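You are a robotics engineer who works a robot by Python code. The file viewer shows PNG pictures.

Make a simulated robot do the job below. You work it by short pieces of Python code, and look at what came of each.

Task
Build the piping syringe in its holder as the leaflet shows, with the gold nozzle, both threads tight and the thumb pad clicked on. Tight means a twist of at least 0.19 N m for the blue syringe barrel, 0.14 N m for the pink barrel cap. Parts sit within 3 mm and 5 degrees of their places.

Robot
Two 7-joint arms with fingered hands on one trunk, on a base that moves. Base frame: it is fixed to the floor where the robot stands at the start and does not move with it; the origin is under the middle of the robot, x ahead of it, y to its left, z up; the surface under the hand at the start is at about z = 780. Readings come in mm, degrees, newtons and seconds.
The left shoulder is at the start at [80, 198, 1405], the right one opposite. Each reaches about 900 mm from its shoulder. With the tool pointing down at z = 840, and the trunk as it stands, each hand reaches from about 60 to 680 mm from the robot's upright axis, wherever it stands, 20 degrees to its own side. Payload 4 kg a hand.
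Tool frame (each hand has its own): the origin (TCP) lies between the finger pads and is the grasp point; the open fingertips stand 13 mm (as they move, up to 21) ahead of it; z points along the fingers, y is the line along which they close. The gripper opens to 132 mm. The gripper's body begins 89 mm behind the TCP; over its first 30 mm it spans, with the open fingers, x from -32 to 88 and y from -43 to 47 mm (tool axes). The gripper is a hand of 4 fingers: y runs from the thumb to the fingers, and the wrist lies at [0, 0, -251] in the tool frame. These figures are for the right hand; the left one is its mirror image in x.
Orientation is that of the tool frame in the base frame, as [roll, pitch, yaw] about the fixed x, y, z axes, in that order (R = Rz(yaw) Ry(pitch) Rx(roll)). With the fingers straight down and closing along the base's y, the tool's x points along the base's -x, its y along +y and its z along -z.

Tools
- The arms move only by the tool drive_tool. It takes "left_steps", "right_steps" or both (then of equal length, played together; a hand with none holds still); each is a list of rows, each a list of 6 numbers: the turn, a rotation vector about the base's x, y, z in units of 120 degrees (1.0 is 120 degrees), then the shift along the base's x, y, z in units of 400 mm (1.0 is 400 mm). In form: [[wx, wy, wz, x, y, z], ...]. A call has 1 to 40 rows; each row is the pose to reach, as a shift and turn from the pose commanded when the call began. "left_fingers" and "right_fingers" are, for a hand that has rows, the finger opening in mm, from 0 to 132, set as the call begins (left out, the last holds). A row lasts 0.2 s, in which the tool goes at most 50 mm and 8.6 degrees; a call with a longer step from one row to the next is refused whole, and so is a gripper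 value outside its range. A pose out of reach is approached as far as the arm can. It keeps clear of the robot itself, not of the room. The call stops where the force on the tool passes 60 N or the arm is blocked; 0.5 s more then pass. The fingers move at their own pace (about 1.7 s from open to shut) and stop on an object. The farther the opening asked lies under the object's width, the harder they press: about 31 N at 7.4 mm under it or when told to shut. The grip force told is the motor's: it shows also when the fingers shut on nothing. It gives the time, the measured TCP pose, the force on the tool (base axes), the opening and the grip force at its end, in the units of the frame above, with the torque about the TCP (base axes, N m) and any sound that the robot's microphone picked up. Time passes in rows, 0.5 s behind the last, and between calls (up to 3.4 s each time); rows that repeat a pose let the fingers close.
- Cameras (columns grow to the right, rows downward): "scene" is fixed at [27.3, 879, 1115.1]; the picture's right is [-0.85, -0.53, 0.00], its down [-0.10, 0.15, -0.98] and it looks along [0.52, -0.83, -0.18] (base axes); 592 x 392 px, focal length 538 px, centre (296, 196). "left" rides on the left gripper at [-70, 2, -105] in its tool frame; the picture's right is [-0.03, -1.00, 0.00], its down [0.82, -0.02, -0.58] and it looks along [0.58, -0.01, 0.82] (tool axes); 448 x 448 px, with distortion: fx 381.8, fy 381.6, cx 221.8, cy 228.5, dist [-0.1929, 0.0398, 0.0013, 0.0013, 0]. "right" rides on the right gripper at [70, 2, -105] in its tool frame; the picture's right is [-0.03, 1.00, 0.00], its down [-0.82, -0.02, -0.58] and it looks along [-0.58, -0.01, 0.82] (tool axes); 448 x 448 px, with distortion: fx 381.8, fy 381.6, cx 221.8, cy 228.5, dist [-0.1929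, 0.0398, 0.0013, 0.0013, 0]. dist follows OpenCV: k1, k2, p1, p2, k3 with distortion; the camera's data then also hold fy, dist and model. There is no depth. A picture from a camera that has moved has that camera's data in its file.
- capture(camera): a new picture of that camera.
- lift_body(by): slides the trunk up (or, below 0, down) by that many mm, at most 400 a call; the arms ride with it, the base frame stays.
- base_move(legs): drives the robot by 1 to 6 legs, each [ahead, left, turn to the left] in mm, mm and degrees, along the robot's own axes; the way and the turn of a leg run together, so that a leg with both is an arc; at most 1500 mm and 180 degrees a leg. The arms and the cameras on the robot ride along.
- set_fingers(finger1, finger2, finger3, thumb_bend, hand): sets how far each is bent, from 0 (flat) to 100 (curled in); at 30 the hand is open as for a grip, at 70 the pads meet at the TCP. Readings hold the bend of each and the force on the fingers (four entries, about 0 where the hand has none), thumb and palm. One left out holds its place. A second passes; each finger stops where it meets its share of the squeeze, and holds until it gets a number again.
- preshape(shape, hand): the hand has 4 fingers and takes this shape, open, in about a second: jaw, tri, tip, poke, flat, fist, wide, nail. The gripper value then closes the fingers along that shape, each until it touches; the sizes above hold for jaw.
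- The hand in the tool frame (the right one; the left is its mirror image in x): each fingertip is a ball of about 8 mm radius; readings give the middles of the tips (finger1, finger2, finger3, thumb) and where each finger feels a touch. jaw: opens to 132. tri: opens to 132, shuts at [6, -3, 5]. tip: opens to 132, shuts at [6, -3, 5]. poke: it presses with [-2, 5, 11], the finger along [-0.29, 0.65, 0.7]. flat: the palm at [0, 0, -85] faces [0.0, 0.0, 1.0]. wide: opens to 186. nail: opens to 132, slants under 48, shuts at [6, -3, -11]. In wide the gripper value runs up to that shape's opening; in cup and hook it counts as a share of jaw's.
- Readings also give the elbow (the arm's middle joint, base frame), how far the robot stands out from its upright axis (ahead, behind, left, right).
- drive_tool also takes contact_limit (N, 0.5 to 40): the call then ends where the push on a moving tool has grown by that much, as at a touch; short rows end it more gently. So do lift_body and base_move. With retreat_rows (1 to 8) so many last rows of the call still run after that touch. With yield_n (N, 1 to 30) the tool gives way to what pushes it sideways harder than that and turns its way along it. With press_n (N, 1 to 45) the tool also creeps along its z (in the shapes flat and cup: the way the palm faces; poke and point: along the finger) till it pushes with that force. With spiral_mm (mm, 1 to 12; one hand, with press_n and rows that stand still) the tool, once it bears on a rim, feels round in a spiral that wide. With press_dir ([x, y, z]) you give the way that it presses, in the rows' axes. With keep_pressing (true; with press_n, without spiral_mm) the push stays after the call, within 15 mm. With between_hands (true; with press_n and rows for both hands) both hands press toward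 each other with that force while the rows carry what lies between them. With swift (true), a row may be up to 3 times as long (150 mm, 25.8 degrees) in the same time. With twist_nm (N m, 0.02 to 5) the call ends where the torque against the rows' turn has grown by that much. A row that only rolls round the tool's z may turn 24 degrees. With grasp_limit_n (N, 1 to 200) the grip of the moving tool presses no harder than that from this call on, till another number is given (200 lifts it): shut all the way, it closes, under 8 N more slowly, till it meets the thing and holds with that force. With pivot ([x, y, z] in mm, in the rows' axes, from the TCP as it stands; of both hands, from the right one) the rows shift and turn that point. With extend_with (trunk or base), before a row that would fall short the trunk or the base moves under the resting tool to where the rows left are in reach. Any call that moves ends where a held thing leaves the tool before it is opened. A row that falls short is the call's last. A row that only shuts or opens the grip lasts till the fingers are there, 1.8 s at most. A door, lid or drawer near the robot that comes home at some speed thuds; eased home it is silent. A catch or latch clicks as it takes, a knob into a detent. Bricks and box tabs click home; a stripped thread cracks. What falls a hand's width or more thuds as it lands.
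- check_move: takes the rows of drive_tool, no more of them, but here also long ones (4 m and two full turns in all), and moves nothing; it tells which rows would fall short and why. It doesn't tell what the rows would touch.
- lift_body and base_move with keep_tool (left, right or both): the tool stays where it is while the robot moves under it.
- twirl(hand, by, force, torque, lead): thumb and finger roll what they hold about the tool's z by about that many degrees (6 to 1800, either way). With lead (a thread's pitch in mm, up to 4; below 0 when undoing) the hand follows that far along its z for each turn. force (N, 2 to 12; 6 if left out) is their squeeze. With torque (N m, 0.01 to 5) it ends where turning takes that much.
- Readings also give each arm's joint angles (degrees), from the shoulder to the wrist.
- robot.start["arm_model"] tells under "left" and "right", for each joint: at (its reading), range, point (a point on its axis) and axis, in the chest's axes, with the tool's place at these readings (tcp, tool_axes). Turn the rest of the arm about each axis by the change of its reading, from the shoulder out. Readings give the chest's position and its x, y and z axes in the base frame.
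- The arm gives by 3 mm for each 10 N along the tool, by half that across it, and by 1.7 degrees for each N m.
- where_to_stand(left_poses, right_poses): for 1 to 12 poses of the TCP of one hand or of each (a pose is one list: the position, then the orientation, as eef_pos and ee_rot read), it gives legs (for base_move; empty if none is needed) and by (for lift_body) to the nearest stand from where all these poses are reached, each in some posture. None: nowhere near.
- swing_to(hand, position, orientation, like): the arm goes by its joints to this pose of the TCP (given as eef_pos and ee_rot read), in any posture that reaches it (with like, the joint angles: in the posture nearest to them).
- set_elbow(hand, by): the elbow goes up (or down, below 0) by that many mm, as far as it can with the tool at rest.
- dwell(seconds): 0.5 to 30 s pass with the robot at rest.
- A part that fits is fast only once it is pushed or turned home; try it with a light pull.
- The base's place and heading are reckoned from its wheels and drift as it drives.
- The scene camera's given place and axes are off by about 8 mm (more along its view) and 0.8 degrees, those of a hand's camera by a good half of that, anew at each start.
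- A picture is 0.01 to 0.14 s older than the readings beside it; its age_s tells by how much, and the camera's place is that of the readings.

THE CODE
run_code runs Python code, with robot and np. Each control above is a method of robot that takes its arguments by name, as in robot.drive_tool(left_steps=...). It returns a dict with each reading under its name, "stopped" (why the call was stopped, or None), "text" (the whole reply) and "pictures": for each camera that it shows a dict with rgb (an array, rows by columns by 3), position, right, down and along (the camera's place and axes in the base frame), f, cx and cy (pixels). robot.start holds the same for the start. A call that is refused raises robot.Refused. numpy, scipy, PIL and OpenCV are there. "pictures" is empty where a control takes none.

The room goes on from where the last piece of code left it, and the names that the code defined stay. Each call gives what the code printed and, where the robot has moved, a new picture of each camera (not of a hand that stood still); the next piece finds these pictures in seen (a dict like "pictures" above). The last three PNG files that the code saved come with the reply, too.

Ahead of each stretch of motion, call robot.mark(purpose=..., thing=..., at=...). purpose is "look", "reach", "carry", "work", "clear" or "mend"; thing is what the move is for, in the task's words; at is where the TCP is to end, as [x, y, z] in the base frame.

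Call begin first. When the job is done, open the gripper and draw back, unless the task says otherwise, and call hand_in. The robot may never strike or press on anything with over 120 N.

Request:
begin()

```text
The code runs in /workdir/runs/start0.
clock: 0.0
left_eef_pos: [347.6, 401.9, 1062.8]
left_ee_rot: [-180.0, -0.1, 179.9]
left_force: [-0.2, 0.3, -1.1]
left_moment: [0.01, 0.01, 0.01]
left_width: 132.0
left_grip_force: 0.2
left_shape: jaw
left_bend: [30.0, 30.0, 30.0, 30.0]
left_finger forces: [0.1, 0.1, 0.0, 0.1, 0.0, 0.0]
left_fingertips: [[-18.3, 74.3, 5.4], [18.0, 74.4, 5.1], [18.2, -73.4, 5.3], [-17.9, -74.0, 4.8]]
left_joint angles: [37.6, -40.7, 93.7, 65.0, 105.9, 163.9, 158.3]
left_elbow: [116.0, 225.5, 1209.9]
right_eef_pos: [636.9, 3.6, 1089.6]
right_ee_rot: [-179.8, 0.0, -180.0]
right_force: [0.6, 0.5, 0.4]
right_moment: [0.0, 0.05, 0.04]
right_width: 131.9
right_grip_force: 0.0
right_shape: jaw
right_bend: [30.0, 30.0, 30.0, 30.0]
right_finger forces: [0.0, 0.1, 0.1, 0.1, 0.1, 0.0]
right_fingertips: [[17.7, 73.7, 4.5], [-18.3, 74.2, 5.0], [-17.9, -73.5, 5.0], [17.4, -74.6, 4.3]]
right_joint angles: [-19.8, 49.2, 14.5, 50.0, 61.9, -150.2, -8.2]
right_elbow: [357.0, -98.4, 1252.6]
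trunk travel left (down, up): [-814.0, 26.0]
robot x, y, heading: [-1.1, 3.1, 0.1]
stands out: [687.0, 275.0, 485.0, 283.0]
chest position: [3.7, 1.0, 1403.7]
chest axes: [[1.0, 0.0, -0.0024], [0.0, 1.0, -0.001], [0.0024, 0.001, 1.0]]
at 0 s; pictures: scene, right, left
```

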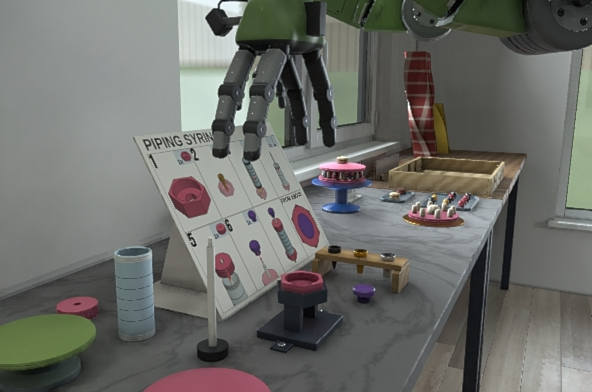

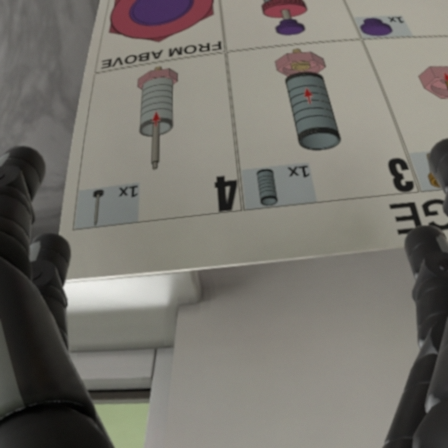

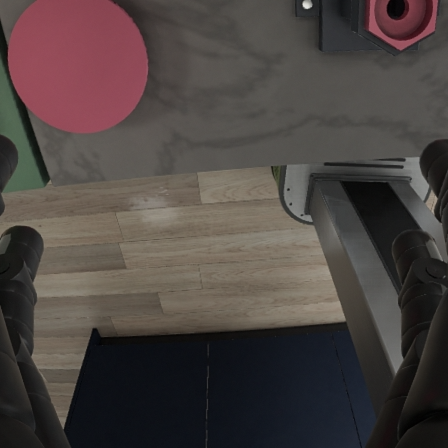

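```python
import numpy as np, cv2
from PIL import Image
st=robot.start
print(st.keys())
for k,p in st['pictures'].items():
    print(k,{a:(b if a!='rgb' else b.shape) for a,b in p.items()})
print(st['arm_model'])
def save(rgb,name,box=None,s=3):
    im=Image.fromarray(np.asarray(rgb).astype(np.uint8))
    if box: im=im.crop(box)
    im=im.resize((int(im.width*s),int(im.height*s)),Image.BICUBIC)
    im.save(name)
save(st['pictures']['scene']['rgb'],'a.png',(120,110,340,330),5)
save(st['pictures']['scene']['rgb'],'b.png',(230,220,430,370),6)
save(st['pictures']['scene']['rgb'],'c.png',(0,210,270,392),5)
```

```text
dict_keys(['stopped', 'text', 'clock', 'left_eef_pos', 'left_ee_rot', 'left_force', 'left_moment', 'left_width', 'left_grip_force', 'left_shape', 'left_bend', 'left_finger forces', 'left_fingertips', 'left_joint angles', 'left_elbow', 'right_eef_pos', 'right_ee_rot', 'right_force', 'right_moment', 'right_width', 'right_grip_force', 'right_shape', 'right_bend', 'right_finger forces', 'right_fingertips', 'right_joint angles', 'right_elbow', 'trunk travel left (down, up)', 'robot x, y, heading', 'stands out', 'chest position', 'chest axes', 'pictures', 'arm_model'])
scene {'position': array([  27.3,  879. , 1115.1]), 'right': array([-0.8462, -0.5328,  0.    ]), 'down': array([-0.0956,  0.1518, -0.9838]), 'along': array([ 0.5242, -0.8325, -0.1794]), 'f': 538.5, 'cx': 296.0, 'cy': 196.0, 'age_s': 0.098, 'rgb': (392, 592, 3)}
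right {'position': array([ 565.5,    6.7, 1193.8]), 'right': array([ 0.0243,  0.9997, -0.0021]), 'down': array([ 0.8163, -0.0187,  0.5773]), 'along': array([ 0.5771, -0.0157, -0.8166]), 'f': 381.8, 'cx': 221.8, 'cy': 228.5, 'fy': 381.6, 'dist': array([-0.1929,  0.0398,  0.0013,  0.0013,  0.    ]), 'model': 'radial', 'age_s': 0.032, 'rgb': (448, 448, 3)}
left {'position': array([ 416.2,  402.3, 1168.8]), 'right': array([ 0.0257, -0.9997,  0.0019]), 'down': array([-0.8151, -0.0199,  0.5791]), 'along': array([-0.5788, -0.0164, -0.8153]), 'f': 381.8, 'cx': 221.8, 'cy': 228.5, 'fy': 381.6, 'dist': array([-0.1929,  0.0398,  0.0013,  0.0013,  0.    ]), 'model': 'radial', 'age_s': 0.019, 'rgb': (448, 448, 3)}
{'left': {'at': [37.55, -40.67, 93.69, 65.05, 105.86, 163.86, 158.3], 'range': [[-107.0, 107.0], [-66.0, 124.0], [-26.0, 95.0], [2.0, 147.0], [-164.0, 164.0], [-164.0, 164.0], [-172.0, 172.0]], 'point': [[76.4, 196.0, 100.6], [76.6, 196.1, 0.5], [-9.8, 129.5, -127.1], [113.9, 224.6, -199.0], [195.6, 287.4, -184.6], [340.5, 398.9, -86.5], [340.7, 399.0, -156.5]], 'axis': [[-0.0024, -0.001, 1.0], [0.6095, -0.7928, 0.0007], [0.6095, -0.7928, 0.0007], [0.6095, -0.7928, 0.0007], [-0.6984, -0.5373, -0.4728], [-0.806, -0.3208, 0.4974], [-0.0031, -0.0009, 1.0]], 'slides': [False, False, False, False, False, False, False], 'tcp': [341.3, 399.1, -337.8], 'tool_axes': [[-1.0, -0.0002, -0.0031], [-0.0002, 1.0, 0.0009], [0.0031, 0.0009, -1.0]]}, 'right': {'at': [-19.81, 49.22, 14.48, 50.0, 61.95, -150.19, -8.23], 'range': [[-107.0, 107.0], [-66.0, 124.0], [-26.0, 95.0], [2.0, 147.0], [-164.0, 164.0], [-164.0, 164.0], [-172.0, 172.0]], 'point': [[76.4, -199.1, 100.2], [76.6, -199.0, 0.1], [196.5, -155.7, -109.2], [353.3, -99.3, -150.9], [451.0, -64.1, -144.4], [629.6, 0.3, -60.5], [629.8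, 0.3, -130.5]], 'axis': [[0.0024, 0.001, -1.0], [0.3389, -0.9408, -0.0001], [0.3389, -0.9408, -0.0001], [0.3389, -0.9408, -0.0001], [0.8605, 0.31, 0.4042], [0.859, -0.1233, -0.4968], [0.004, 0.001, -1.0]], 'slides': [False, False, False, False, False, False, False], 'tcp': [630.6, 0.5, -311.9], 'tool_axes': [[-1.0, -0.0001, -0.004], [-0.0001, 1.0, 0.001], [0.004, 0.001, -1.0]]}}
at 0 s; pictures: a.png, b.png, c.png
```

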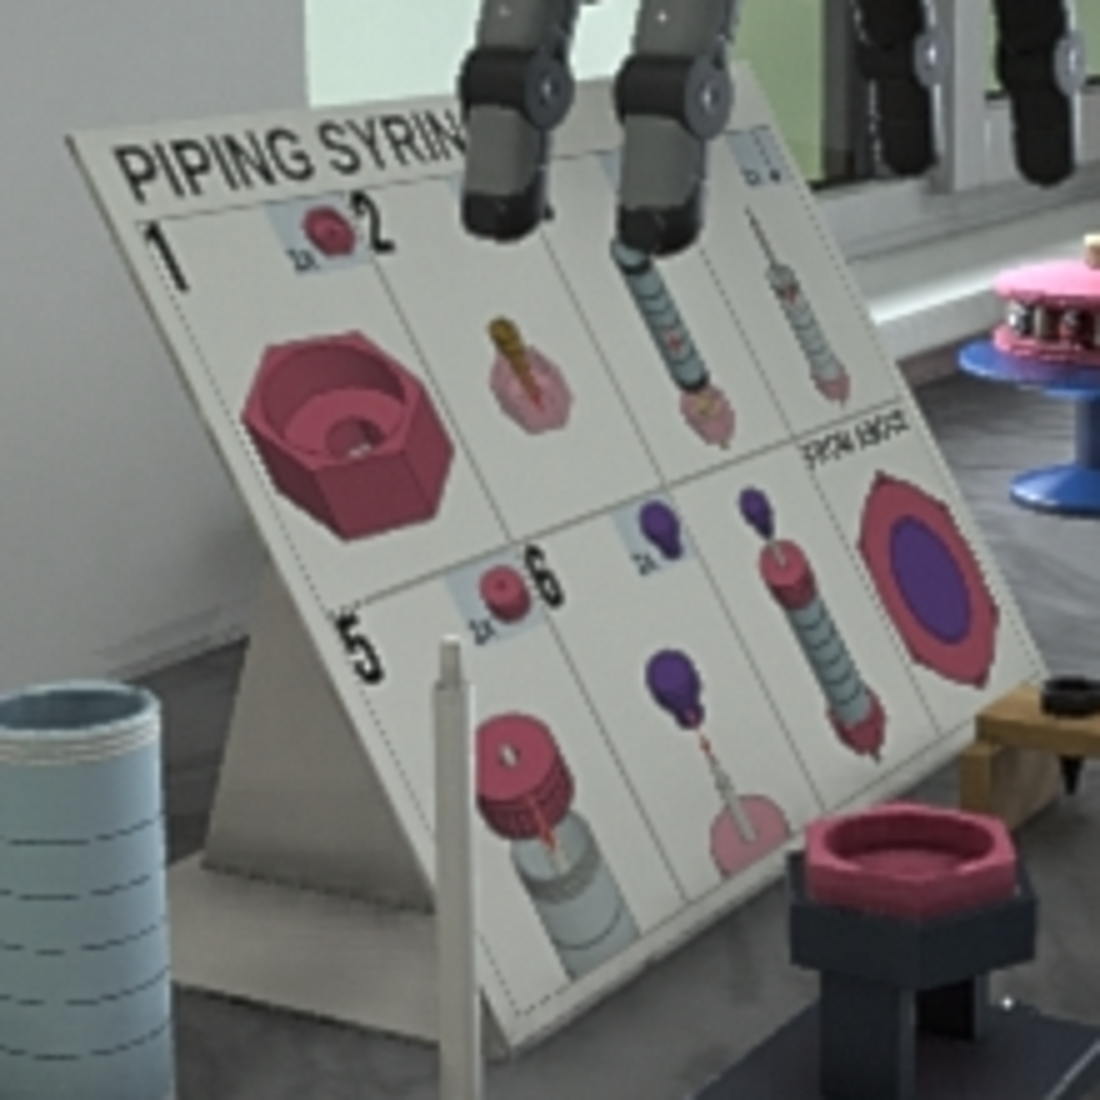

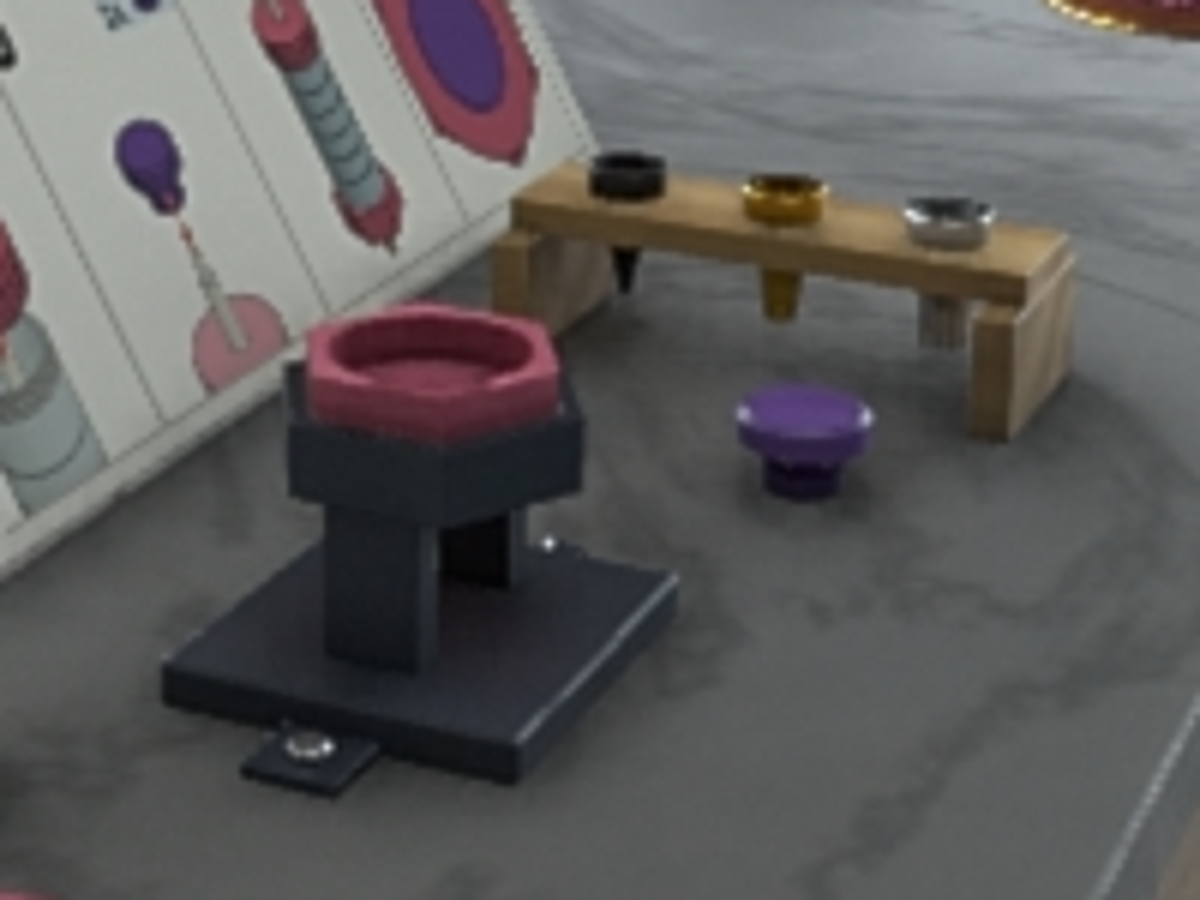

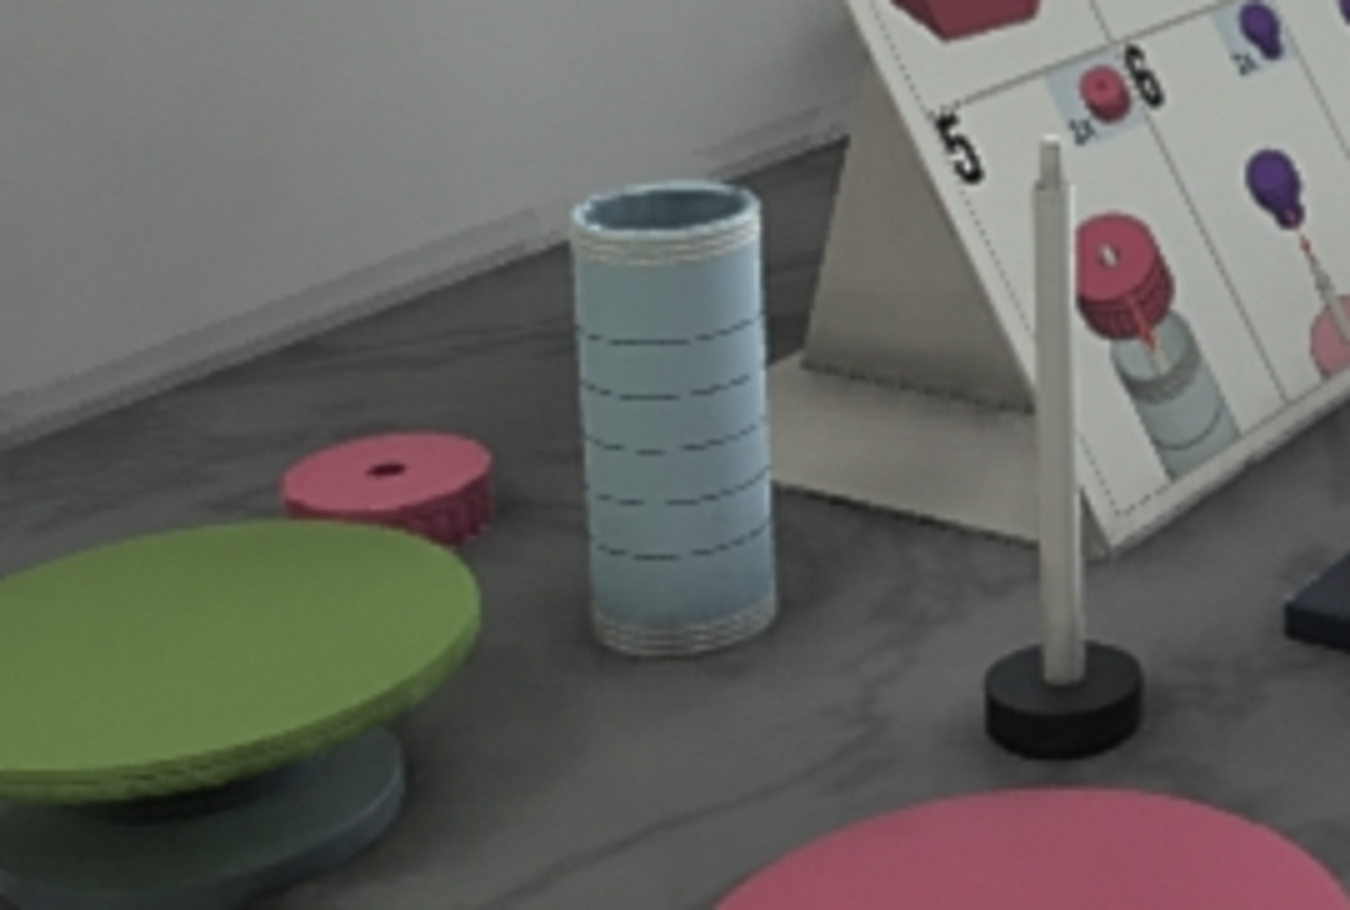

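```python
from scipy.spatial.transform import Rotation as Rot
def ray(p,u,v):
    if 'dist' in p:
        K=np.array([[p['f'],0,p['cx']],[0,p['fy'],p['cy']],[0,0,1]])
        x,y=cv2.undistortPoints(np.array([[[u,v]]],float),K,np.array(p['dist'],float),None,None,None).ravel() if False else cv2.undistortPointsIter(np.array([[[u,v]]],float),K,np.array(p['dist'],float),None,None,(3,100,1e-9)).ravel()
    else:
        x,y=(u-p['cx'])/p['f'],(v-p['cy'])/p['f']
    d=np.array(p['right'])*x+np.array(p['down'])*y+np.array(p['along'])
    return np.array(p['position'],float),d/np.linalg.norm(d)
def onz(p,u,v,z):
    o,d=ray(p,u,v); return o+d*(z-o[2])/d[2]
def proj(p,X):
    X=np.atleast_2d(X)-np.array(p['position'])
    c=np.stack([X@p['right'],X@p['down'],X@p['along']],1)
    x,y=c[:,0]/c[:,2],c[:,1]/c[:,2]
    if 'dist' in p:
        k1,k2,p1,p2,k3=p['dist']; r2=x*x+y*y; g=1+k1*r2+k2*r2*r2+k3*r2**3
        x,y=x*g+2*p1*x*y+p2*(r2+2*x*x), y*g+p1*(r2+2*y*y)+2*p2*x*y
    return np.stack([p['cx']+p['f']*x,p['cy']+p.get('fy',p['f'])*y],1).squeeze()
def tri(*obs):
    A=np.zeros((3,3));b=np.zeros(3);L=[]
    for p,u,v in obs:
        o,d=ray(p,u,v);M=np.eye(3)-np.outer(d,d);A+=M;b+=M@o;L.append((o,M))
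    X=np.linalg.solve(A,b)
    return X,[float(np.linalg.norm(M@(X-o))) for o,M in L]
np.set_printoptions(precision=1,suppress=True)
S0=st['pictures']['scene'];L0=st['pictures']['left'];R0=st['pictures']['right']
def hz(p,u,v,xy):
    o,d=ray(p,u,v); t=np.dot(np.array(xy[:2])-o[:2],d[:2])/np.dot(d[:2],d[:2]); return o+t*d
print('screw',tri((S0,230+310/6,220+745/6),(L0,306.5,4.5)))
print('nut',tri((S0,230+432/6,220+347/6),(L0,402,5)))
for n,(u,v) in dict(barrel=(685/5,210+622/5),plunger=(1065/5,210+724/5),cap=(390/5,210+515/5),pad=(230+801/6,220+484/6),rack1=(230+1005/6,220+440/6),rack1b=(230+1072/6,220+372/6),leaf=(1108/5,210+558/5),holderc=(230+518/6,220+783/6),holderc2=(230+163/6,220+700/6),holderc3=(230+678/6,220+610/6)).items():
    print(n,onz(S0,u,v,780))
b=onz(S0,685/5,210+622/5,780);print('barrel top',hz(S0,667/5,210+207/5,b), 'dia',np.linalg.norm(hz(S0,572/5,210+215/5,b)-hz(S0,762/5,210+200/5,b)))
b=onz(S0,1065/5,210+724/5,780);print('pl top',hz(S0,1050/5,210+137/5,b),hz(S0,1052/5,210+185/5,b),hz(S0,1065/5,210+678/5,b))
save(L0['rgb'],'a.png',(270,0,448,100),6)
save(np.rot90(R0['rgb'],2),'b.png',None,2.5)
```

```text
screw (array([399.7, 324.4, 793.3]), [0.6301985434174127, 0.6301985434173357])
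nut (array([408.3, 264. , 865.4]), [3.22162767388462, 3.221627673884709])
barrel [608.3 385.8 780. ]
plunger [474.4 375.4 780. ]
cap [748.4 381.4 780. ]
pad [388.6  92.6 780. ]
rack1 [353.2  29.6 780. ]
rack1b [357.8 -36.9 780. ]
leaf [534.5 286.  780. ]
holderc [364.7 291.7 780. ]
holderc2 [457.5 299.7 780. ]
holderc3 [378.  187.8 780. ]
barrel top [607.4 384.7 903.7] dia 50.919276857497564
pl top [473.9 375.  940.4] [473.8 374.9 927.8] [474.1 375.2 793. ]
at 0 s; pictures: a.png, b.png
```

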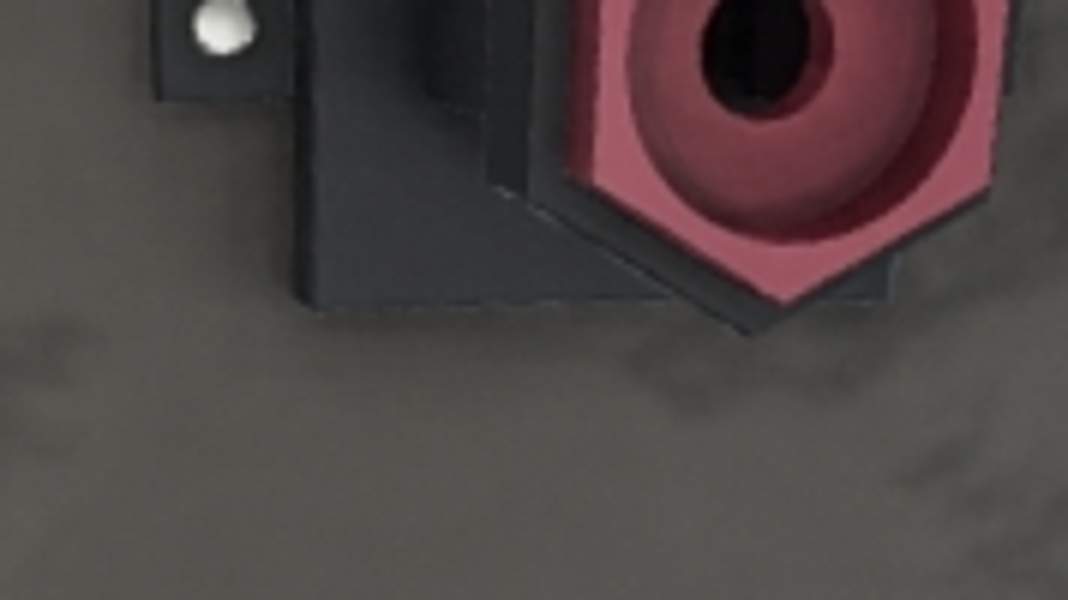

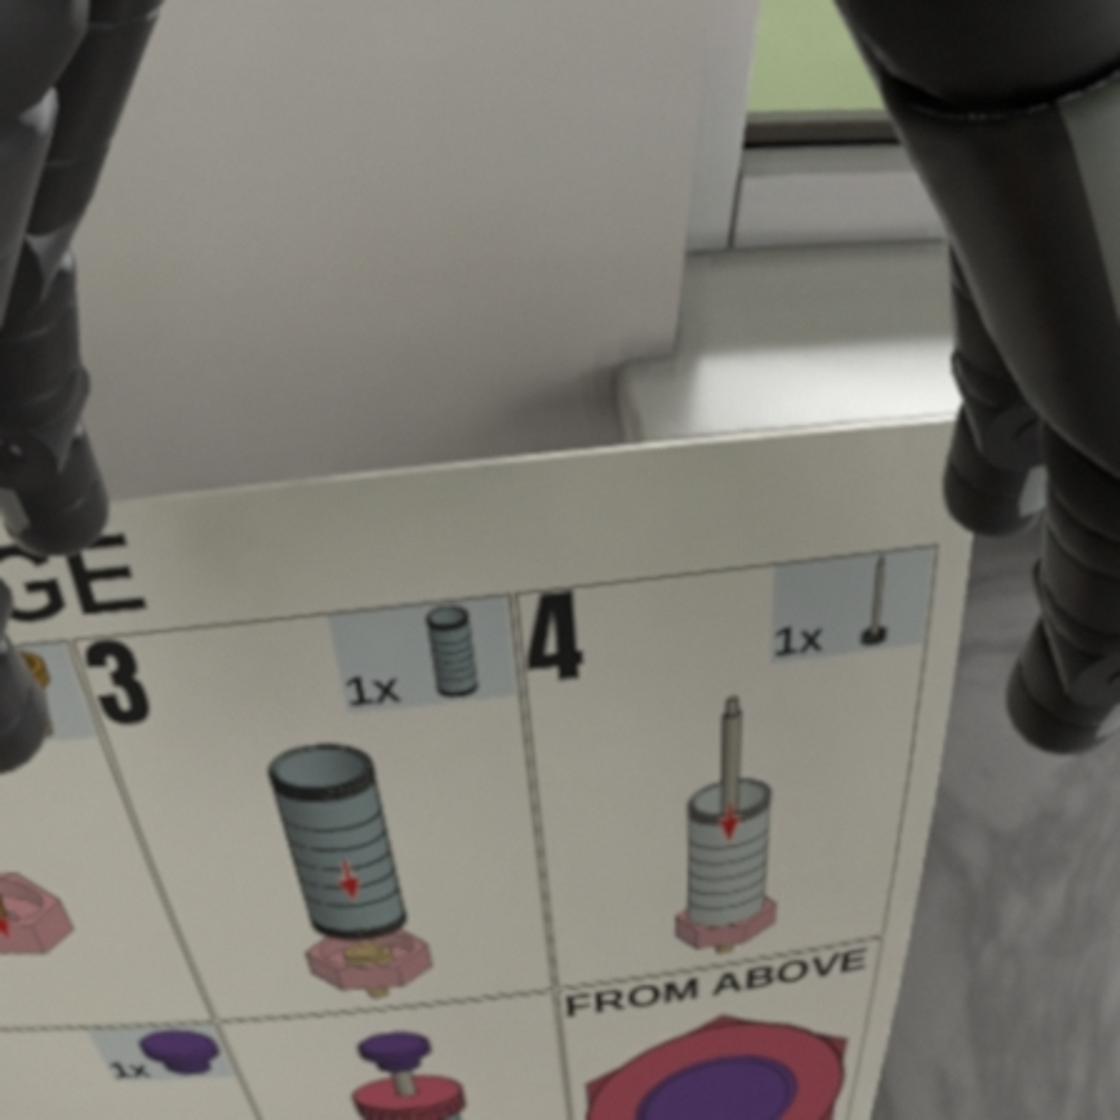

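```python
def Rm(e): return Rot.from_euler('xyz',e,degrees=True)
def down(yaw): return Rm([180,0,yaw])
AM=st['arm_model']
def fk(h,q,r=None):
    r=r or st
    m=AM[h];R=np.eye(3);t=np.zeros(3);pts=[]
    for i in range(7):
        a=np.array(m['axis'][i]);a=a/np.linalg.norm(a);p=np.array(m['point'][i])
        pts.append(R@p+t)
        Ri=Rot.from_rotvec(a*np.radians(q[i]-m['at'][i])).as_matrix()
        t=R@(p-Ri@p)+t;R=R@Ri
    C=np.array(r['chest axes']).T;c=np.array(r['chest position'])
    return C@(R@np.array(m['tcp'])+t)+c, C@R@np.array(m['tool_axes']).T, [C@p+c for p in pts]
print(fk('left',st['left_joint angles'])[:2])
for n,(u,v) in dict(e1=(50,185),e2=(280,165),e3=(420,158)).items(): print(n,onz(L0,u,v,780))
for n,(u,v) in dict(e1=(412,370),e2=(490,230),pk=(200,380),gr=(20,340)).items(): print(n,onz(S0,u,v,780))
print('pink disc',tri((S0,207,369),(L0,85,-8)))
for z in (820,830,840): print('gold',onz(S0,230+785/6,220+185/6,z),onz(S0,230+628/6,220+162/6,z),onz(S0,230+950/6,220+208/6,z))
print('leaf TL',[onz(S0,134,137,z) for z in (1000,1020,1040)])
print('leaf TR',tri((S0,268.5,122.5),(R0,58,281)))
for nm,P in dict(cap=[735,390,795,180,0,180],cap2=[735,390,795,180,0,90],barrel=[600,390,880,180,0,180],hi=[408,258,1140,180,0,180],hi2=[408,258,1140,180,0,0],nut=[408,258,860,180,0,180],nz=[410,0,830,180,0,180]).items():
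    print(nm,'L',robot.where_to_stand(left_poses=[P]))
for nm,P in dict(hi=[408,258,1040,180,0,180],nut=[408,258,860,180,0,180],nz=[410,0,830,180,0,180]).items():
    print(nm,'R',robot.where_to_stand(right_poses=[P]))
```

```text
(array([ 344. ,  399.6, 1064.3]), array([[-1., -0.,  0.],
       [-0.,  1., -0.],
       [-0., -0., -1.]]))
e1 [199.6 603.1 780. ]
e2 [229.6 331.2 780. ]
e3 [247.1 165.9 780. ]
e1 [236.9 273.7 780. ]
e2 [ 323.3 -529.1  780. ]
pk [444.8 433.3 780. ]
gr [733.4 486.1 780. ]
pink disc (array([396.9, 498.9, 840.2]), [17.803394420833108, 17.803394420833083])
gold [462.8 -51.1 820. ] [519.2 -48.2 820. ] [407.  -55.3 820. ]
gold [448.  -19.6 830. ] [502.6 -16.7 830. ] [394.1 -23.6 830. ]
gold [433.3  11.9 840. ] [485.9  14.7 840. ] [381.2   8.  840. ]
leaf TL [array([1295.8, -228.2, 1000. ]), array([1075.4,  -35.8, 1020. ]), array([ 855. ,  156.6, 1040. ])]
leaf TR (array([ 693.8,  -76.3, 1061.4]), [4.319498313416529, 4.319498313416588])
cap L {'stopped': None, 'text': 'legs: [[225.0, 75.0, 0.0]]\nby: -100.0', 'legs': [[225.0, 75.0, 0.0]], 'by': -100.0, 'pictures': {}}
cap2 L {'stopped': None, 'text': 'legs: [[225.0, 75.0, 0.0]]\nby: -100.0', 'legs': [[225.0, 75.0, 0.0]], 'by': -100.0, 'pictures': {}}
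barrel L {'stopped': None, 'text': 'legs: [[75.0, 0.0, 0.0]]\nby: -100.0', 'legs': [[75.0, 0.0, 0.0]], 'by': -100.0, 'pictures': {}}
hi L {'stopped': None, 'text': 'legs: [[-150.0, 0.0, 0.0]]\nby: 0.0', 'legs': [[-150.0, 0.0, 0.0]], 'by': 0.0, 'pictures': {}}
hi2 L {'stopped': None, 'text': 'legs: [[-150.0, 0.0, 0.0]]\nby: 0.0', 'legs': [[-150.0, 0.0, 0.0]], 'by': 0.0, 'pictures': {}}
nut L {'stopped': None, 'text': 'legs: []\nby: 0.0', 'legs': [], 'by': 0.0, 'pictures': {}}
nz L {'stopped': None, 'text': 'legs: []\nby: 0.0', 'legs': [], 'by': 0.0, 'pictures': {}}
hi R {'stopped': None, 'text': 'legs: [[0.0, 75.0, 0.0]]\nby: 0.0', 'legs': [[0.0, 75.0, 0.0]], 'by': 0.0, 'pictures': {}}
nut R {'stopped': None, 'text': 'legs: [[75.0, 75.0, 0.0]]\nby: -100.0', 'legs': [[75.0, 75.0, 0.0]], 'by': -100.0, 'pictures': {}}
nz R {'stopped': None, 'text': 'legs: []\nby: 0.0', 'legs': [], 'by': 0.0, 'pictures': {}}
at 0 s; pictures: scene
```

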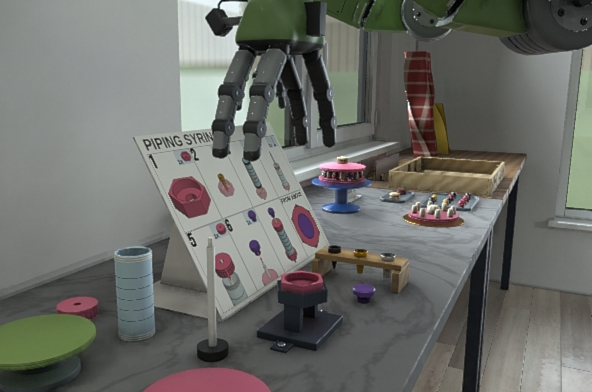

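```python
from scipy.optimize import least_squares
save(L0['rgb'],'a.png',(250,130,448,448),3.5)
for z in (150,200,250,300,350):
    print(z,[onz(L0,u,v,z) for u,v in [(313,178),(341,181),(387,181),(408,182),(305,222),(283,200)]])
print('leg',onz(S0,480,250,740),onz(S0,508,288,0))
def ik(h,pos,R,q0,r=None,dz=0,dxy=(0,0),w=1e-3):
    lo,hi=np.array(AM[h]['range']).T
    R=R.as_matrix() if hasattr(R,'as_matrix') else R
    pos=np.array(pos,float)-np.array([dxy[0],dxy[1],dz])
    q0=np.clip(np.array(q0,float),lo+.5,hi-.5)
    def f(q):
        p,M,_=fk(h,q,r)
        return np.r_[p-pos,np.degrees(Rot.from_matrix(M@R.T).as_rotvec())*3,w*(q-q0)]
    s=least_squares(f,q0,bounds=(lo,hi))
    return s.x,np.linalg.norm(s.fun[:6])
qL=st['left_joint angles'];qR=st['right_joint angles']
for nm,P in dict(nz=[420,0,835],nut=[408,258,870],bar=[600,390,885],pl=[470,380,920],cap=[735,390,795],hi=[408,258,1130],mid=[408,258,1030],pad=[385,100,800]).items():
    for h,q in (('left',qL),('right',qR)):
        qq,e=ik(h,P,down(180 if h=='right' else 150),q)
        print(nm,h,qq,round(e,1))
```

```text
150 [array([-112.3,  110.3,  150. ]), array([-119. ,   20.7,  150. ]), array([-112.1, -128.9,  150. ]), array([-112. , -201.3,  150. ]), array([-274.3,  111.1,  150. ]), array([-193. ,  193.4,  150. ])]
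200 [array([-86.4, 124.6, 200. ]), array([-92.8,  39.5, 200. ]), array([ -86.2, -102.9,  200. ]), array([ -86. , -171.7,  200. ]), array([-240.4,  125.4,  200. ]), array([-163.1,  203.6,  200. ])]
250 [array([-60.4, 138.9, 250. ]), array([-66.5,  58.2, 250. ]), array([-60.2, -76.8, 250. ]), array([ -60.1, -142. ,  250. ]), array([-206.6,  139.7,  250. ]), array([-133.2,  213.9,  250. ])]
300 [array([-34.5, 153.3, 300. ]), array([-40.2,  76.9, 300. ]), array([-34.3, -50.7, 300. ]), array([ -34.2, -112.4,  300. ]), array([-172.7,  154. ,  300. ]), array([-103.3,  224.1,  300. ])]
350 [array([ -8.6, 167.6, 350. ]), array([-14. ,  95.6, 350. ]), array([ -8.4, -24.7, 350. ]), array([ -8.3, -82.8, 350. ]), array([-138.8,  168.3,  350. ]), array([-73.4, 234.4, 350. ])]
leg [ 331.5 -469.1  740. ] [  588.  -2382.5     0. ]
nz left [-23.9  22.5 -12.1  92.8 109.6 164.  172. ] 93.3
nz right [ -30.2    4.9    7.7   85.3   41.5 -121.1  -18.3] 0.0
nut left [ 11.4   6.8 -12.1 113.  125.4 141.7 172. ] 9.2
nut right [ -54.3   45.7   -2.3   40.5   31.3 -101.1   -4.4] 0.0
bar left [ 22.4  45.2 -12.1  60.2 144.5 115.4 172. ] 28.7
bar right [-48.5  66.3 -12.1  18.8  14.3 -54.  -27.2] 117.8
pl left [ 25.1  -8.8  57.1  51.9 136.4 124.6 171.2] 0.0
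pl right [-56.   69.4 -12.1  18.8  20.5 -73.5 -13.5] 53.4
cap left [ 20.1  53.1 -12.1  35.1 164.   75.4 172. ] 123.0
cap right [-41.9  60.7 -12.1  18.8   9.1 -35.4 -39. ] 218.5
hi left [ 10.5 -45.7  95.   78.1 105.7 164.  155.2] 32.8
hi right [ -54.3   36.5   45.5   33.9   67.1 -156.2   31.4] 0.0
mid left [ 10.5 -37.2  82.9  70.6 111.6 157.6 161.1] 0.0
mid right [ -54.3   38.1   18.    54.4   56.5 -143.3   20.8] 0.0
pad left [-13.4  13.2 -12.1  98.9 108.3 164.  172. ] 81.3
pad right [ -44.4   12.8    4.3   72.3   34.9 -108.7  -10.7] 0.0
at 0 s; pictures: a.png
```

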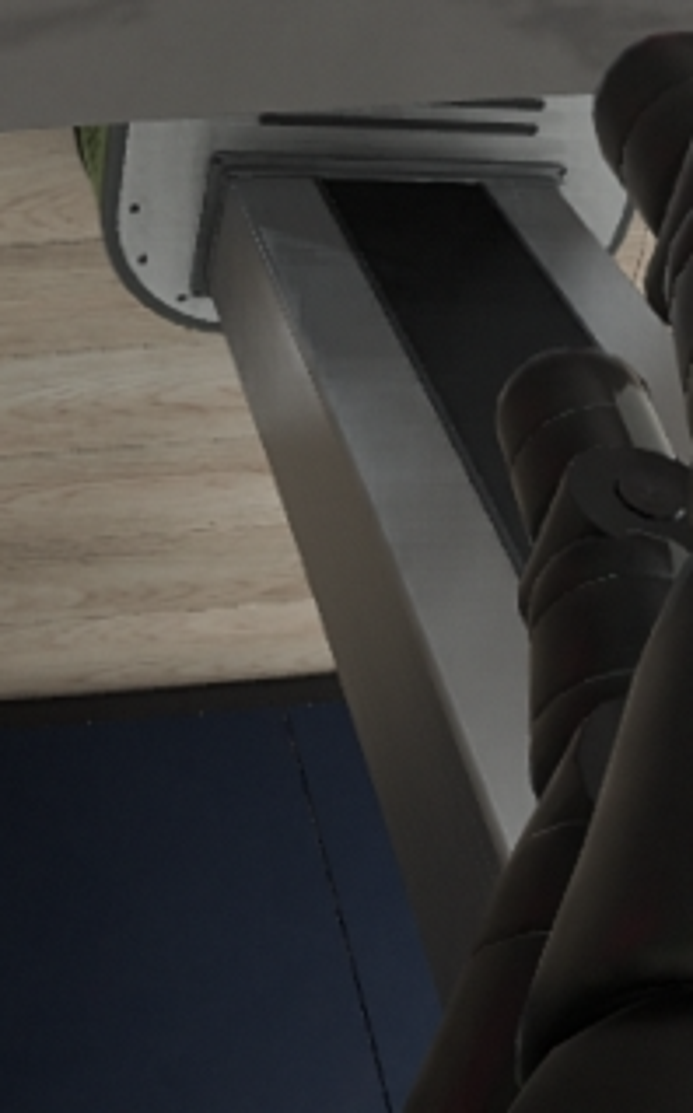

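```python
last=dict(st); PICS={'S0':S0,'L0':L0,'R0':R0}; LOG=[]
def pose(h,r=None):
    r=r or last
    return np.array(r[h+'_eef_pos'],float),Rm(r[h+'_ee_rot'])
def yaw_of(R): 
    x=R.as_matrix()[:,0]; return np.degrees(np.arctan2(x[1],x[0]))
def upd(r,tag=None,show=True):
    global last
    last={**last,**r}; LOG.append(r)
    if tag:
        for k,p in r.get('pictures',{}).items():
            p=dict(p); p['tcp']=pose('left'); PICS[tag+'_'+k]=p
    if show:
        print('t',r.get('clock'),'stopped',r.get('stopped'))
        print(' L',r.get('left_eef_pos'),r.get('left_ee_rot'),'F',r.get('left_force'),'M',r.get('left_moment'),'w',r.get('left_width'),'g',r.get('left_grip_force'))
        print(' q',r.get('left_joint angles'),'ff',r.get('left_finger forces'),'chest',r.get('chest position'))
    return r
from scipy.interpolate import PchipInterpolator
def path(h,wps,n=None,vmax=40,wmax=7.5,ease=True):
    """wps: list of (pos, dyaw from now [deg], optional final Rotation); smooth path -> rows"""
    p0,R0_=pose(h)
    K=[np.r_[np.zeros(3),np.zeros(3)]]
    for w in wps:
        K.append(np.r_[np.array(w[1],float),np.array(w[0],float)-p0])
    K=np.array(K); d=np.diff(K,axis=0)
    seg=np.maximum(np.linalg.norm(d[:,3:],axis=1)/vmax,np.linalg.norm(d[:,:3],axis=1)/wmax)+1e-6
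    s=np.r_[0,np.cumsum(seg)]; f=PchipInterpolator(s,K)
    ss=np.linspace(0,s[-1],400); P=f(ss); dd=np.diff(P,axis=0)
    c=np.r_[0,np.cumsum(np.maximum(np.linalg.norm(dd[:,3:],axis=1)/vmax,np.linalg.norm(dd[:,:3],axis=1)/wmax)+1e-9)]
    if n is None: n=int(np.ceil(c[-1]))+(2 if ease else 0)
    n=max(n,1)
    v=np.ones(n)
    if ease and n>=5: v[0]=v[-1]=.35; v[1]=v[-2]=.75
    u=np.cumsum(v)/v.sum()*c[-1]
    Q=f(np.interp(u,c,ss))
    return [list(map(float,np.r_[q[:3]/120,q[3:]/400])) for q in Q]
def rv_to(h,R,hint=None):
    """rotation vector (deg) from the present pose to R"""
    v=np.degrees((R*pose(h)[1].inv()).as_rotvec())
    if hint is not None and v[2]*hint<0 and np.linalg.norm(v)>20:
        v=v-360*v/np.linalg.norm(v)
    return v
def campred(pos,R):
    M=R.as_matrix(); p=dict(L0)
    p['position']=np.array(pos)+M@np.array([-70,2,-105]); p['right']=M@np.array([-.03,-1,0]);p['down']=M@np.array([.815,-.02,-.579]);p['along']=M@np.array([.579,-.016,.815]); return p
objs=dict(nut=[408,258,860],pl0=[470,380,780],pl1=[470,380,940],b0=[600,390,780],b1=[600,390,900],cap=[735,390,800],pad=[385,100,800],nz=[430,10,835])
for pos,y in (([400,250,1030],90),([390,260,1030],75),([390,130,990],30),([400,40,950],10),([430,10,900],0)):
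    c=campred(pos,down(y));print(pos,y,{k:tuple(proj(c,v).round().astype(int).tolist()) for k,v in objs.items()})
lr=path('left',[([390,260,1030],rv_to('left',down(75)))])
rr=path('right',[([560,-120,1100],[0,0,-10]),([370,-420,1075],[0,0,-45])],n=len(lr))
print(len(lr));print(robot.check_move(left_steps=lr,right_steps=rr)['text'])
```

```text
[400, 250, 1030] 90 {'nut': (210, 96), 'pl0': (153, 187), 'pl1': (121, 295), 'b0': (40, 194), 'b1': (-10, 264), 'cap': (-68, 204), 'pad': (249, -125), 'nz': (167, -553)}
[390, 260, 1030] 75 {'nut': (197, 89), 'pl0': (175, 193), 'pl1': (153, 303), 'b0': (72, 224), 'b1': (33, 298), 'cap': (-24, 255), 'pad': (179, -134), 'nz': (-11, -516)}
[390, 130, 990] 30 {'nut': (354, 212), 'pl0': (375, 261), 'pl1': (431, 387), 'b0': (308, 331), 'b1': (326, 417), 'cap': (249, 393), 'pad': (191, 53), 'nz': (41, 57)}
[400, 40, 950] 10 {'nut': (528, 208), 'pl0': (529, 237), 'pl1': (663, 369), 'b0': (470, 323), 'b1': (520, 410), 'cap': (420, 397), 'pad': (314, 90), 'nz': (164, 146)}
[430, 10, 900] 0 {'nut': (714, 151), 'pl0': (653, 191), 'pl1': (3263, 722), 'b0': (578, 298), 'b1': (711, 415), 'cap': (525, 388), 'pad': (395, 46), 'nz': (222, 141)}
16
left hand would fall short: row 2, 3, 4, 5, 6, 7, 8, 9, 10, 11, 12, 13, 14, 15, 16 (row 2: the arm would meet the robot's body; short by 10.0 mm and 7.0 degrees; no clear posture reaches the last pose from here; it does with the base 71.0 mm ahead and 71.0 to the left; it does with the tool turned by [13.0, 8.0, 0.0] degrees about the base axes; with extend_with the robot looks for a place from which the rows are in reach)
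right hand would fall short: row 11, 12, 13, 14 (row 11: joint 3, 6 at its end (1 is at the shoulder); short by 36.0 mm and 4.0 degrees; another posture of the arm reaches the last pose; with extend_with the robot looks for a place from which the rows are in reach)
left fingertips at the last pose, as now bent (base frame): [[454.0, 222.0, 1027.0], [464.0, 257.0, 1027.0], [321.0, 295.0, 1027.0], [311.0, 260.0, 1027.0]]
right fingertips at the last pose, as now bent (base frame): [[407.0, -357.0, 1071.0], [432.0, -383.0, 1071.0], [328.0, -487.0, 1071.0], [302.0, -462.0, 1071.0]]
at 0 s; pictures: scene
```

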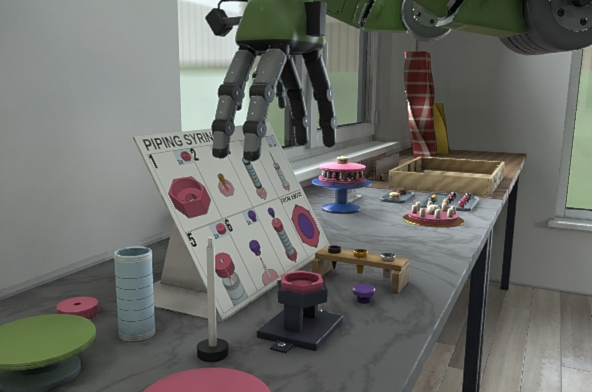

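```python
import time
def chk(h,wps):
    p0,_=pose(h)
    rows=[list(map(float,np.r_[np.array(w[1])/120,(np.array(w[0])-p0)/400])) for w in wps]
    return robot.check_move(**{h+'_steps':rows})
t=time.time()
for xy in ([408,258],[460,258],[510,258],[408,358],[300,200]):
    wps=[([450,402,950],[0,0,-60]),([*xy,900],[0,0,-120])]+[([*xy,z],[0,0,-120]) for z in range(920,1200,20)]
    r=chk('left',wps); print(xy,r['text'].split('\n')[0][:330])
print(time.time()-t, r.keys())
for xy in ([408,258],[408,158],[408,58],[308,58],[358,58]):
    wps=[([550,0,1000],[0,0,0]),([*xy,900],[0,0,0])]+[([*xy,z],[0,0,0]) for z in range(920,1200,20)]
    r=chk('right',wps); print('R',xy,r['text'].split('\n')[0][:330])
```

```text
[408, 258] left hand would fall short: row 9, 10, 11, 12, 13, 14, 15, 16 (row 9: the arm would meet the robot's body; short by 9.0 mm and 0.0 degrees; no clear posture reaches the last pose from here; it does with the base -141.0 mm ahead and 141.0 to the left; with extend_with the robot looks for a place from which the rows are in reach)
[460, 258] left hand would fall short: row 12, 13, 14, 15, 16 (row 12: joint 3, 6 at its end (1 is at the shoulder); short by 14.0 mm and 0.0 degrees; no clear posture reaches the last pose from here; it does with the base -100.0 mm ahead and 0.0 to the left; it does with the tool turned by [26.0, -15.0, 0.0] degrees about the base axes; w
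[510, 258] left hand would fall short: row 14, 15, 16 (row 14: joint 3, 6 at its end (1 is at the shoulder); short by 17.0 mm and 0.0 degrees; no clear posture reaches the last pose from here; it does with the base -71.0 mm ahead and 71.0 to the left; it does with the tool turned by [4.0, -14.0, 0.0] degrees about the base axes; with exten
[408, 358] left hand would fall short: row 11, 12, 13, 14, 15, 16 (row 11: joint 3, 6 at its end (1 is at the shoulder); short by 4.0 mm and 0.0 degrees; no clear posture reaches the last pose from here; it does with the base -200.0 mm ahead and 0.0 to the left; it does with the tool turned by [26.0, -15.0, 0.0] degrees about the base axes
[300, 200] left hand would fall short: row 2, 10, 11, 12, 13, 14, 15, 16 (row 2: the arm would meet the robot's body; short by 122.0 mm and 29.0 degrees; no clear posture reaches the last pose from here; it does with the base -300.0 mm ahead and 0.0 to the left; with extend_with the robot looks for a place from which the rows are in reach)
2.9228603839874268 dict_keys(['stopped', 'text', 'left hand would fall short', 'left fingertips at the last pose, as now bent (base frame)', 'pictures'])
R [408, 258] every row is in reach
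R [408, 158] every row is in reach
R [408, 58] right hand would fall short: row 13, 14, 15, 16 (row 13: joint 3, 6 at its end (1 is at the shoulder); short by 12.0 mm and 0.0 degrees; no clear posture reaches the last pose from here; it does with the base -100.0 mm ahead and 0.0 to the left; it does with the tool turned by [30.0, 0.0, 0.0] degrees about the base axes; with e
R [308, 58] right hand would fall short: row 11, 12, 13, 14, 15, 16 (row 11: joint 3, 6 at its end (1 is at the shoulder); short by 10.0 mm and 0.0 degrees; no clear posture reaches the last pose from here; it does with the base -200.0 mm ahead and 0.0 to the left; it does with the tool turned by [30.0, 0.0, 0.0] degrees about the base axes
R [358, 58] right hand would fall short: row 12, 13, 14, 15, 16 (row 12: joint 3, 6 at its end (1 is at the shoulder); short by 17.0 mm and 0.0 degrees; no clear posture reaches the last pose from here; it does with the base -71.0 mm ahead and -71.0 to the left; it does with the tool turned by [30.0, 0.0, 0.0] degrees about the base axes; w
at 0 s; pictures: scene
```

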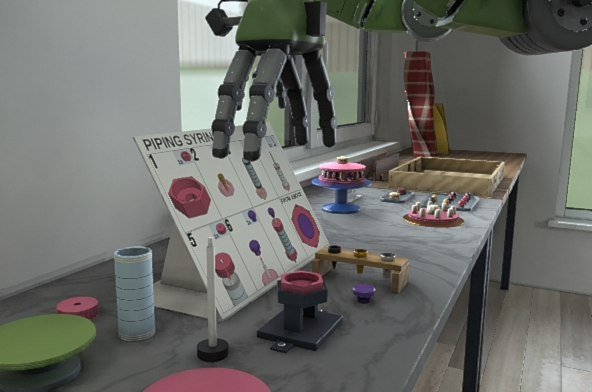

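```python
for pos,y in (([425,250,1005],70),([425,230,1000],60),([425,200,990],50),([410,60,950],15),([415,30,930],5)):
    c=campred(pos,down(y));print(pos,y,{k:tuple(proj(c,v).round().astype(int).tolist()) for k,v in objs.items()})
lr=path('left',[([405,345,1030],rv_to('left',down(130))),([425,230,1000],rv_to('left',down(60)))])
rr=path('right',[([570,-130,1100],[0,0,-10]),([410,-440,1065],[0,0,-45])],n=len(lr))
print(len(lr));print(robot.check_move(left_steps=lr,right_steps=rr)['text'])
```

```text
[425, 250, 1005] 70 {'nut': (250, 98), 'pl0': (220, 207), 'pl1': (219, 332), 'b0': (112, 246), 'b1': (82, 330), 'cap': (13, 284), 'pad': (209, -143), 'nz': (-7, -596)}
[425, 230, 1000] 60 {'nut': (264, 122), 'pl0': (252, 223), 'pl1': (266, 351), 'b0': (154, 273), 'b1': (136, 361), 'cap': (64, 321), 'pad': (183, -110), 'nz': (2, -288)}
[425, 200, 990] 50 {'nut': (295, 153), 'pl0': (295, 240), 'pl1': (327, 373), 'b0': (205, 300), 'b1': (201, 391), 'cap': (125, 356), 'pad': (176, -67), 'nz': (11, -139)}
[410, 60, 950] 15 {'nut': (502, 212), 'pl0': (502, 247), 'pl1': (613, 379), 'b0': (439, 330), 'b1': (483, 420), 'cap': (384, 403), 'pad': (291, 75), 'nz': (132, 118)}
[415, 30, 930] 5 {'nut': (585, 183), 'pl0': (576, 214), 'pl1': (891, 384), 'b0': (516, 309), 'b1': (583, 402), 'cap': (466, 391), 'pad': (342, 70), 'nz': (183, 142)}
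18
every row is in reach
left fingertips at the last pose, as now bent (base frame): [[478.0, 176.0, 997.0], [496.0, 207.0, 997.0], [367.0, 281.0, 997.0], [349.0, 250.0, 997.0]]
right fingertips at the last pose, as now bent (base frame): [[447.0, -377.0, 1061.0], [472.0, -403.0, 1061.0], [368.0, -507.0, 1061.0], [342.0, -482.0, 1061.0]]
at 0 s; pictures: scene
```

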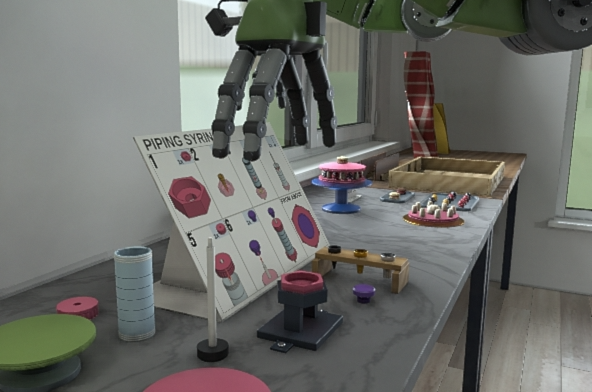

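```python
robot.mark(purpose='reach',thing='gold nozzle',at=[430,10,835])
r=upd(robot.drive_tool(left_steps=lr,right_steps=rr),'A')
print(r['text'])
save(PICS['A_left']['rgb'],'a.png',None,2.5)
```

```text
t 4.8 stopped None
 L [422.7, 228.6, 1002.9] [-179.9, -0.1, 60.1] F [-0.2, 0.2, -0.1] M [0.02, -0.01, -0.01] w 132.0 g 0.0
 q [5.2, -38.4, 85.1, 62.8, 125.2, 141.0, 90.2] ff [0.1, 0.0, 0.0, 0.0, 0.0, 0.0] chest [2.8, 0.0, 1407.6]
clock: 4.8
left_eef_pos: [422.7, 228.6, 1002.9]
left_ee_rot: [-179.9, -0.1, 60.1]
left_force: [-0.2, 0.2, -0.1]
left_moment: [0.02, -0.01, -0.01]
left_width: 132.0
left_grip_force: 0.0
left_shape: jaw
left_bend: [30.0, 30.0, 30.0, 30.0]
left_finger forces: [0.1, 0.0, 0.0, 0.0, 0.0, 0.0]
left_fingertips: [[-18.3, 74.3, 5.4], [18.0, 74.4, 5.1], [18.2, -73.4, 5.3], [-17.9, -74.0, 4.8]]
left_joint angles: [5.2, -38.4, 85.1, 62.8, 125.2, 141.0, 90.2]
left_elbow: [122.9, 202.2, 1187.9]
right_eef_pos: [406.7, -442.0, 1064.9]
right_ee_rot: [179.7, -0.1, 135.2]
right_force: [0.0, -0.3, -0.4]
right_moment: [-0.02, -0.01, 0.0]
right_width: 131.9
right_grip_force: 0.1
right_shape: jaw
right_bend: [30.0, 30.0, 30.0, 30.0]
right_finger forces: [0.0, 0.0, 0.0, 0.0, 0.0, 0.0]
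right_fingertips: [[17.7, 73.7, 4.5], [-18.3, 74.2, 5.0], [-17.9, -73.5, 5.0], [17.4, -74.6, 4.3]]
right_joint angles: [37.0, -18.4, 86.5, 47.5, 66.8, -155.4, -15.6]
right_elbow: [173.8, -268.5, 1215.7]
left joints allow a turn about the tool's z of: [260.0, -100.0]
right joints allow a turn about the tool's z of: [190.0, -160.0]
trunk travel left (down, up): [-814.0, 26.0]
robot x, y, heading: [-1.1, 3.1, 0.1]
stands out: [508.0, 275.0, 293.0, 519.0]
chest position: [2.8, 0.0, 1407.6]
chest axes: [[1.0, 0.0, -0.0014], [0.0, 1.0, 0.0005], [0.0014, -0.0005, 1.0]]
Traceback (most recent call last):
  File "code8", line 5, in <module>
    save(PICS['A_left']['rgb'],'a.png',None,2.5)
         ~~~~^^^^^^^^^^
KeyError: 'A_left'
at 5 s; pictures: scene, right, left
```

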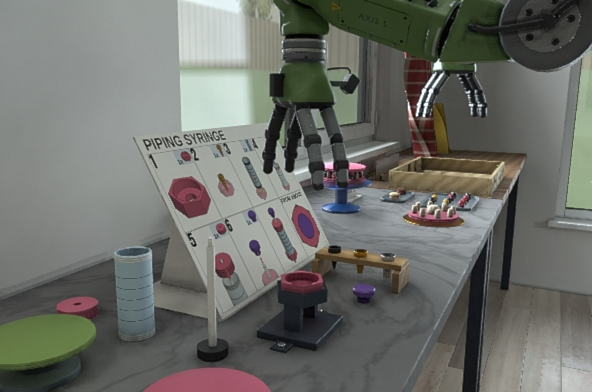

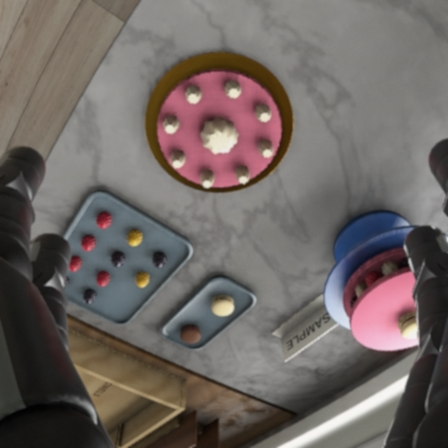

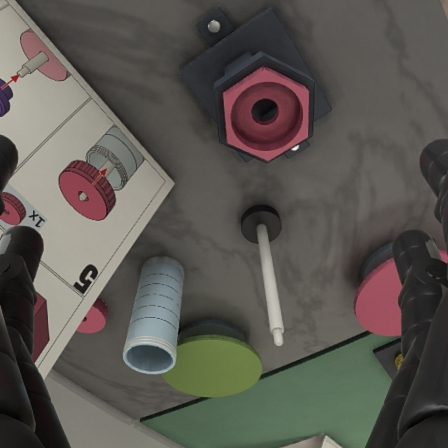

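```python
def grab(tag,cams=('left','scene'),n=1):
    for c in cams:
        rs=[robot.capture(camera=c) for _ in range(n)]
        p=dict(rs[-1]['pictures'][c]); p['rgb']=np.mean([x['pictures'][c]['rgb'] for x in rs],0)
        p['tcp']=pose('left'); PICS[tag+'_'+c]=p
grab('A',n=3)
A=PICS['A_left'];print({k:v for k,v in A.items() if k!='rgb'})
save(A['rgb'],'a.png',(170,0,350,180),6)
save(A['rgb'],'b.png',(60,190,320,400),5)
```

```text
{'position': array([ 390.1,  166.8, 1107.3]), 'right': array([-0.9,  0.5,  0. ]), 'down': array([0.4, 0.7, 0.6]), 'along': array([ 0.3,  0.5, -0.8]), 'f': 381.8, 'cx': 221.8, 'cy': 228.5, 'fy': 381.6, 'dist': array([-0.2,  0. ,  0. ,  0. ,  0. ]), 'model': 'radial', 'age_s': 0.038, 'tcp': (array([ 422.7,  228.6, 1002.9]), Rotation.from_matrix(array([[ 0.5,  0.9, -0. ],
                            [ 0.9, -0.5,  0. ],
                            [ 0. , -0. , -1. ]])))}
at 5 s; pictures: a.png, b.png
```

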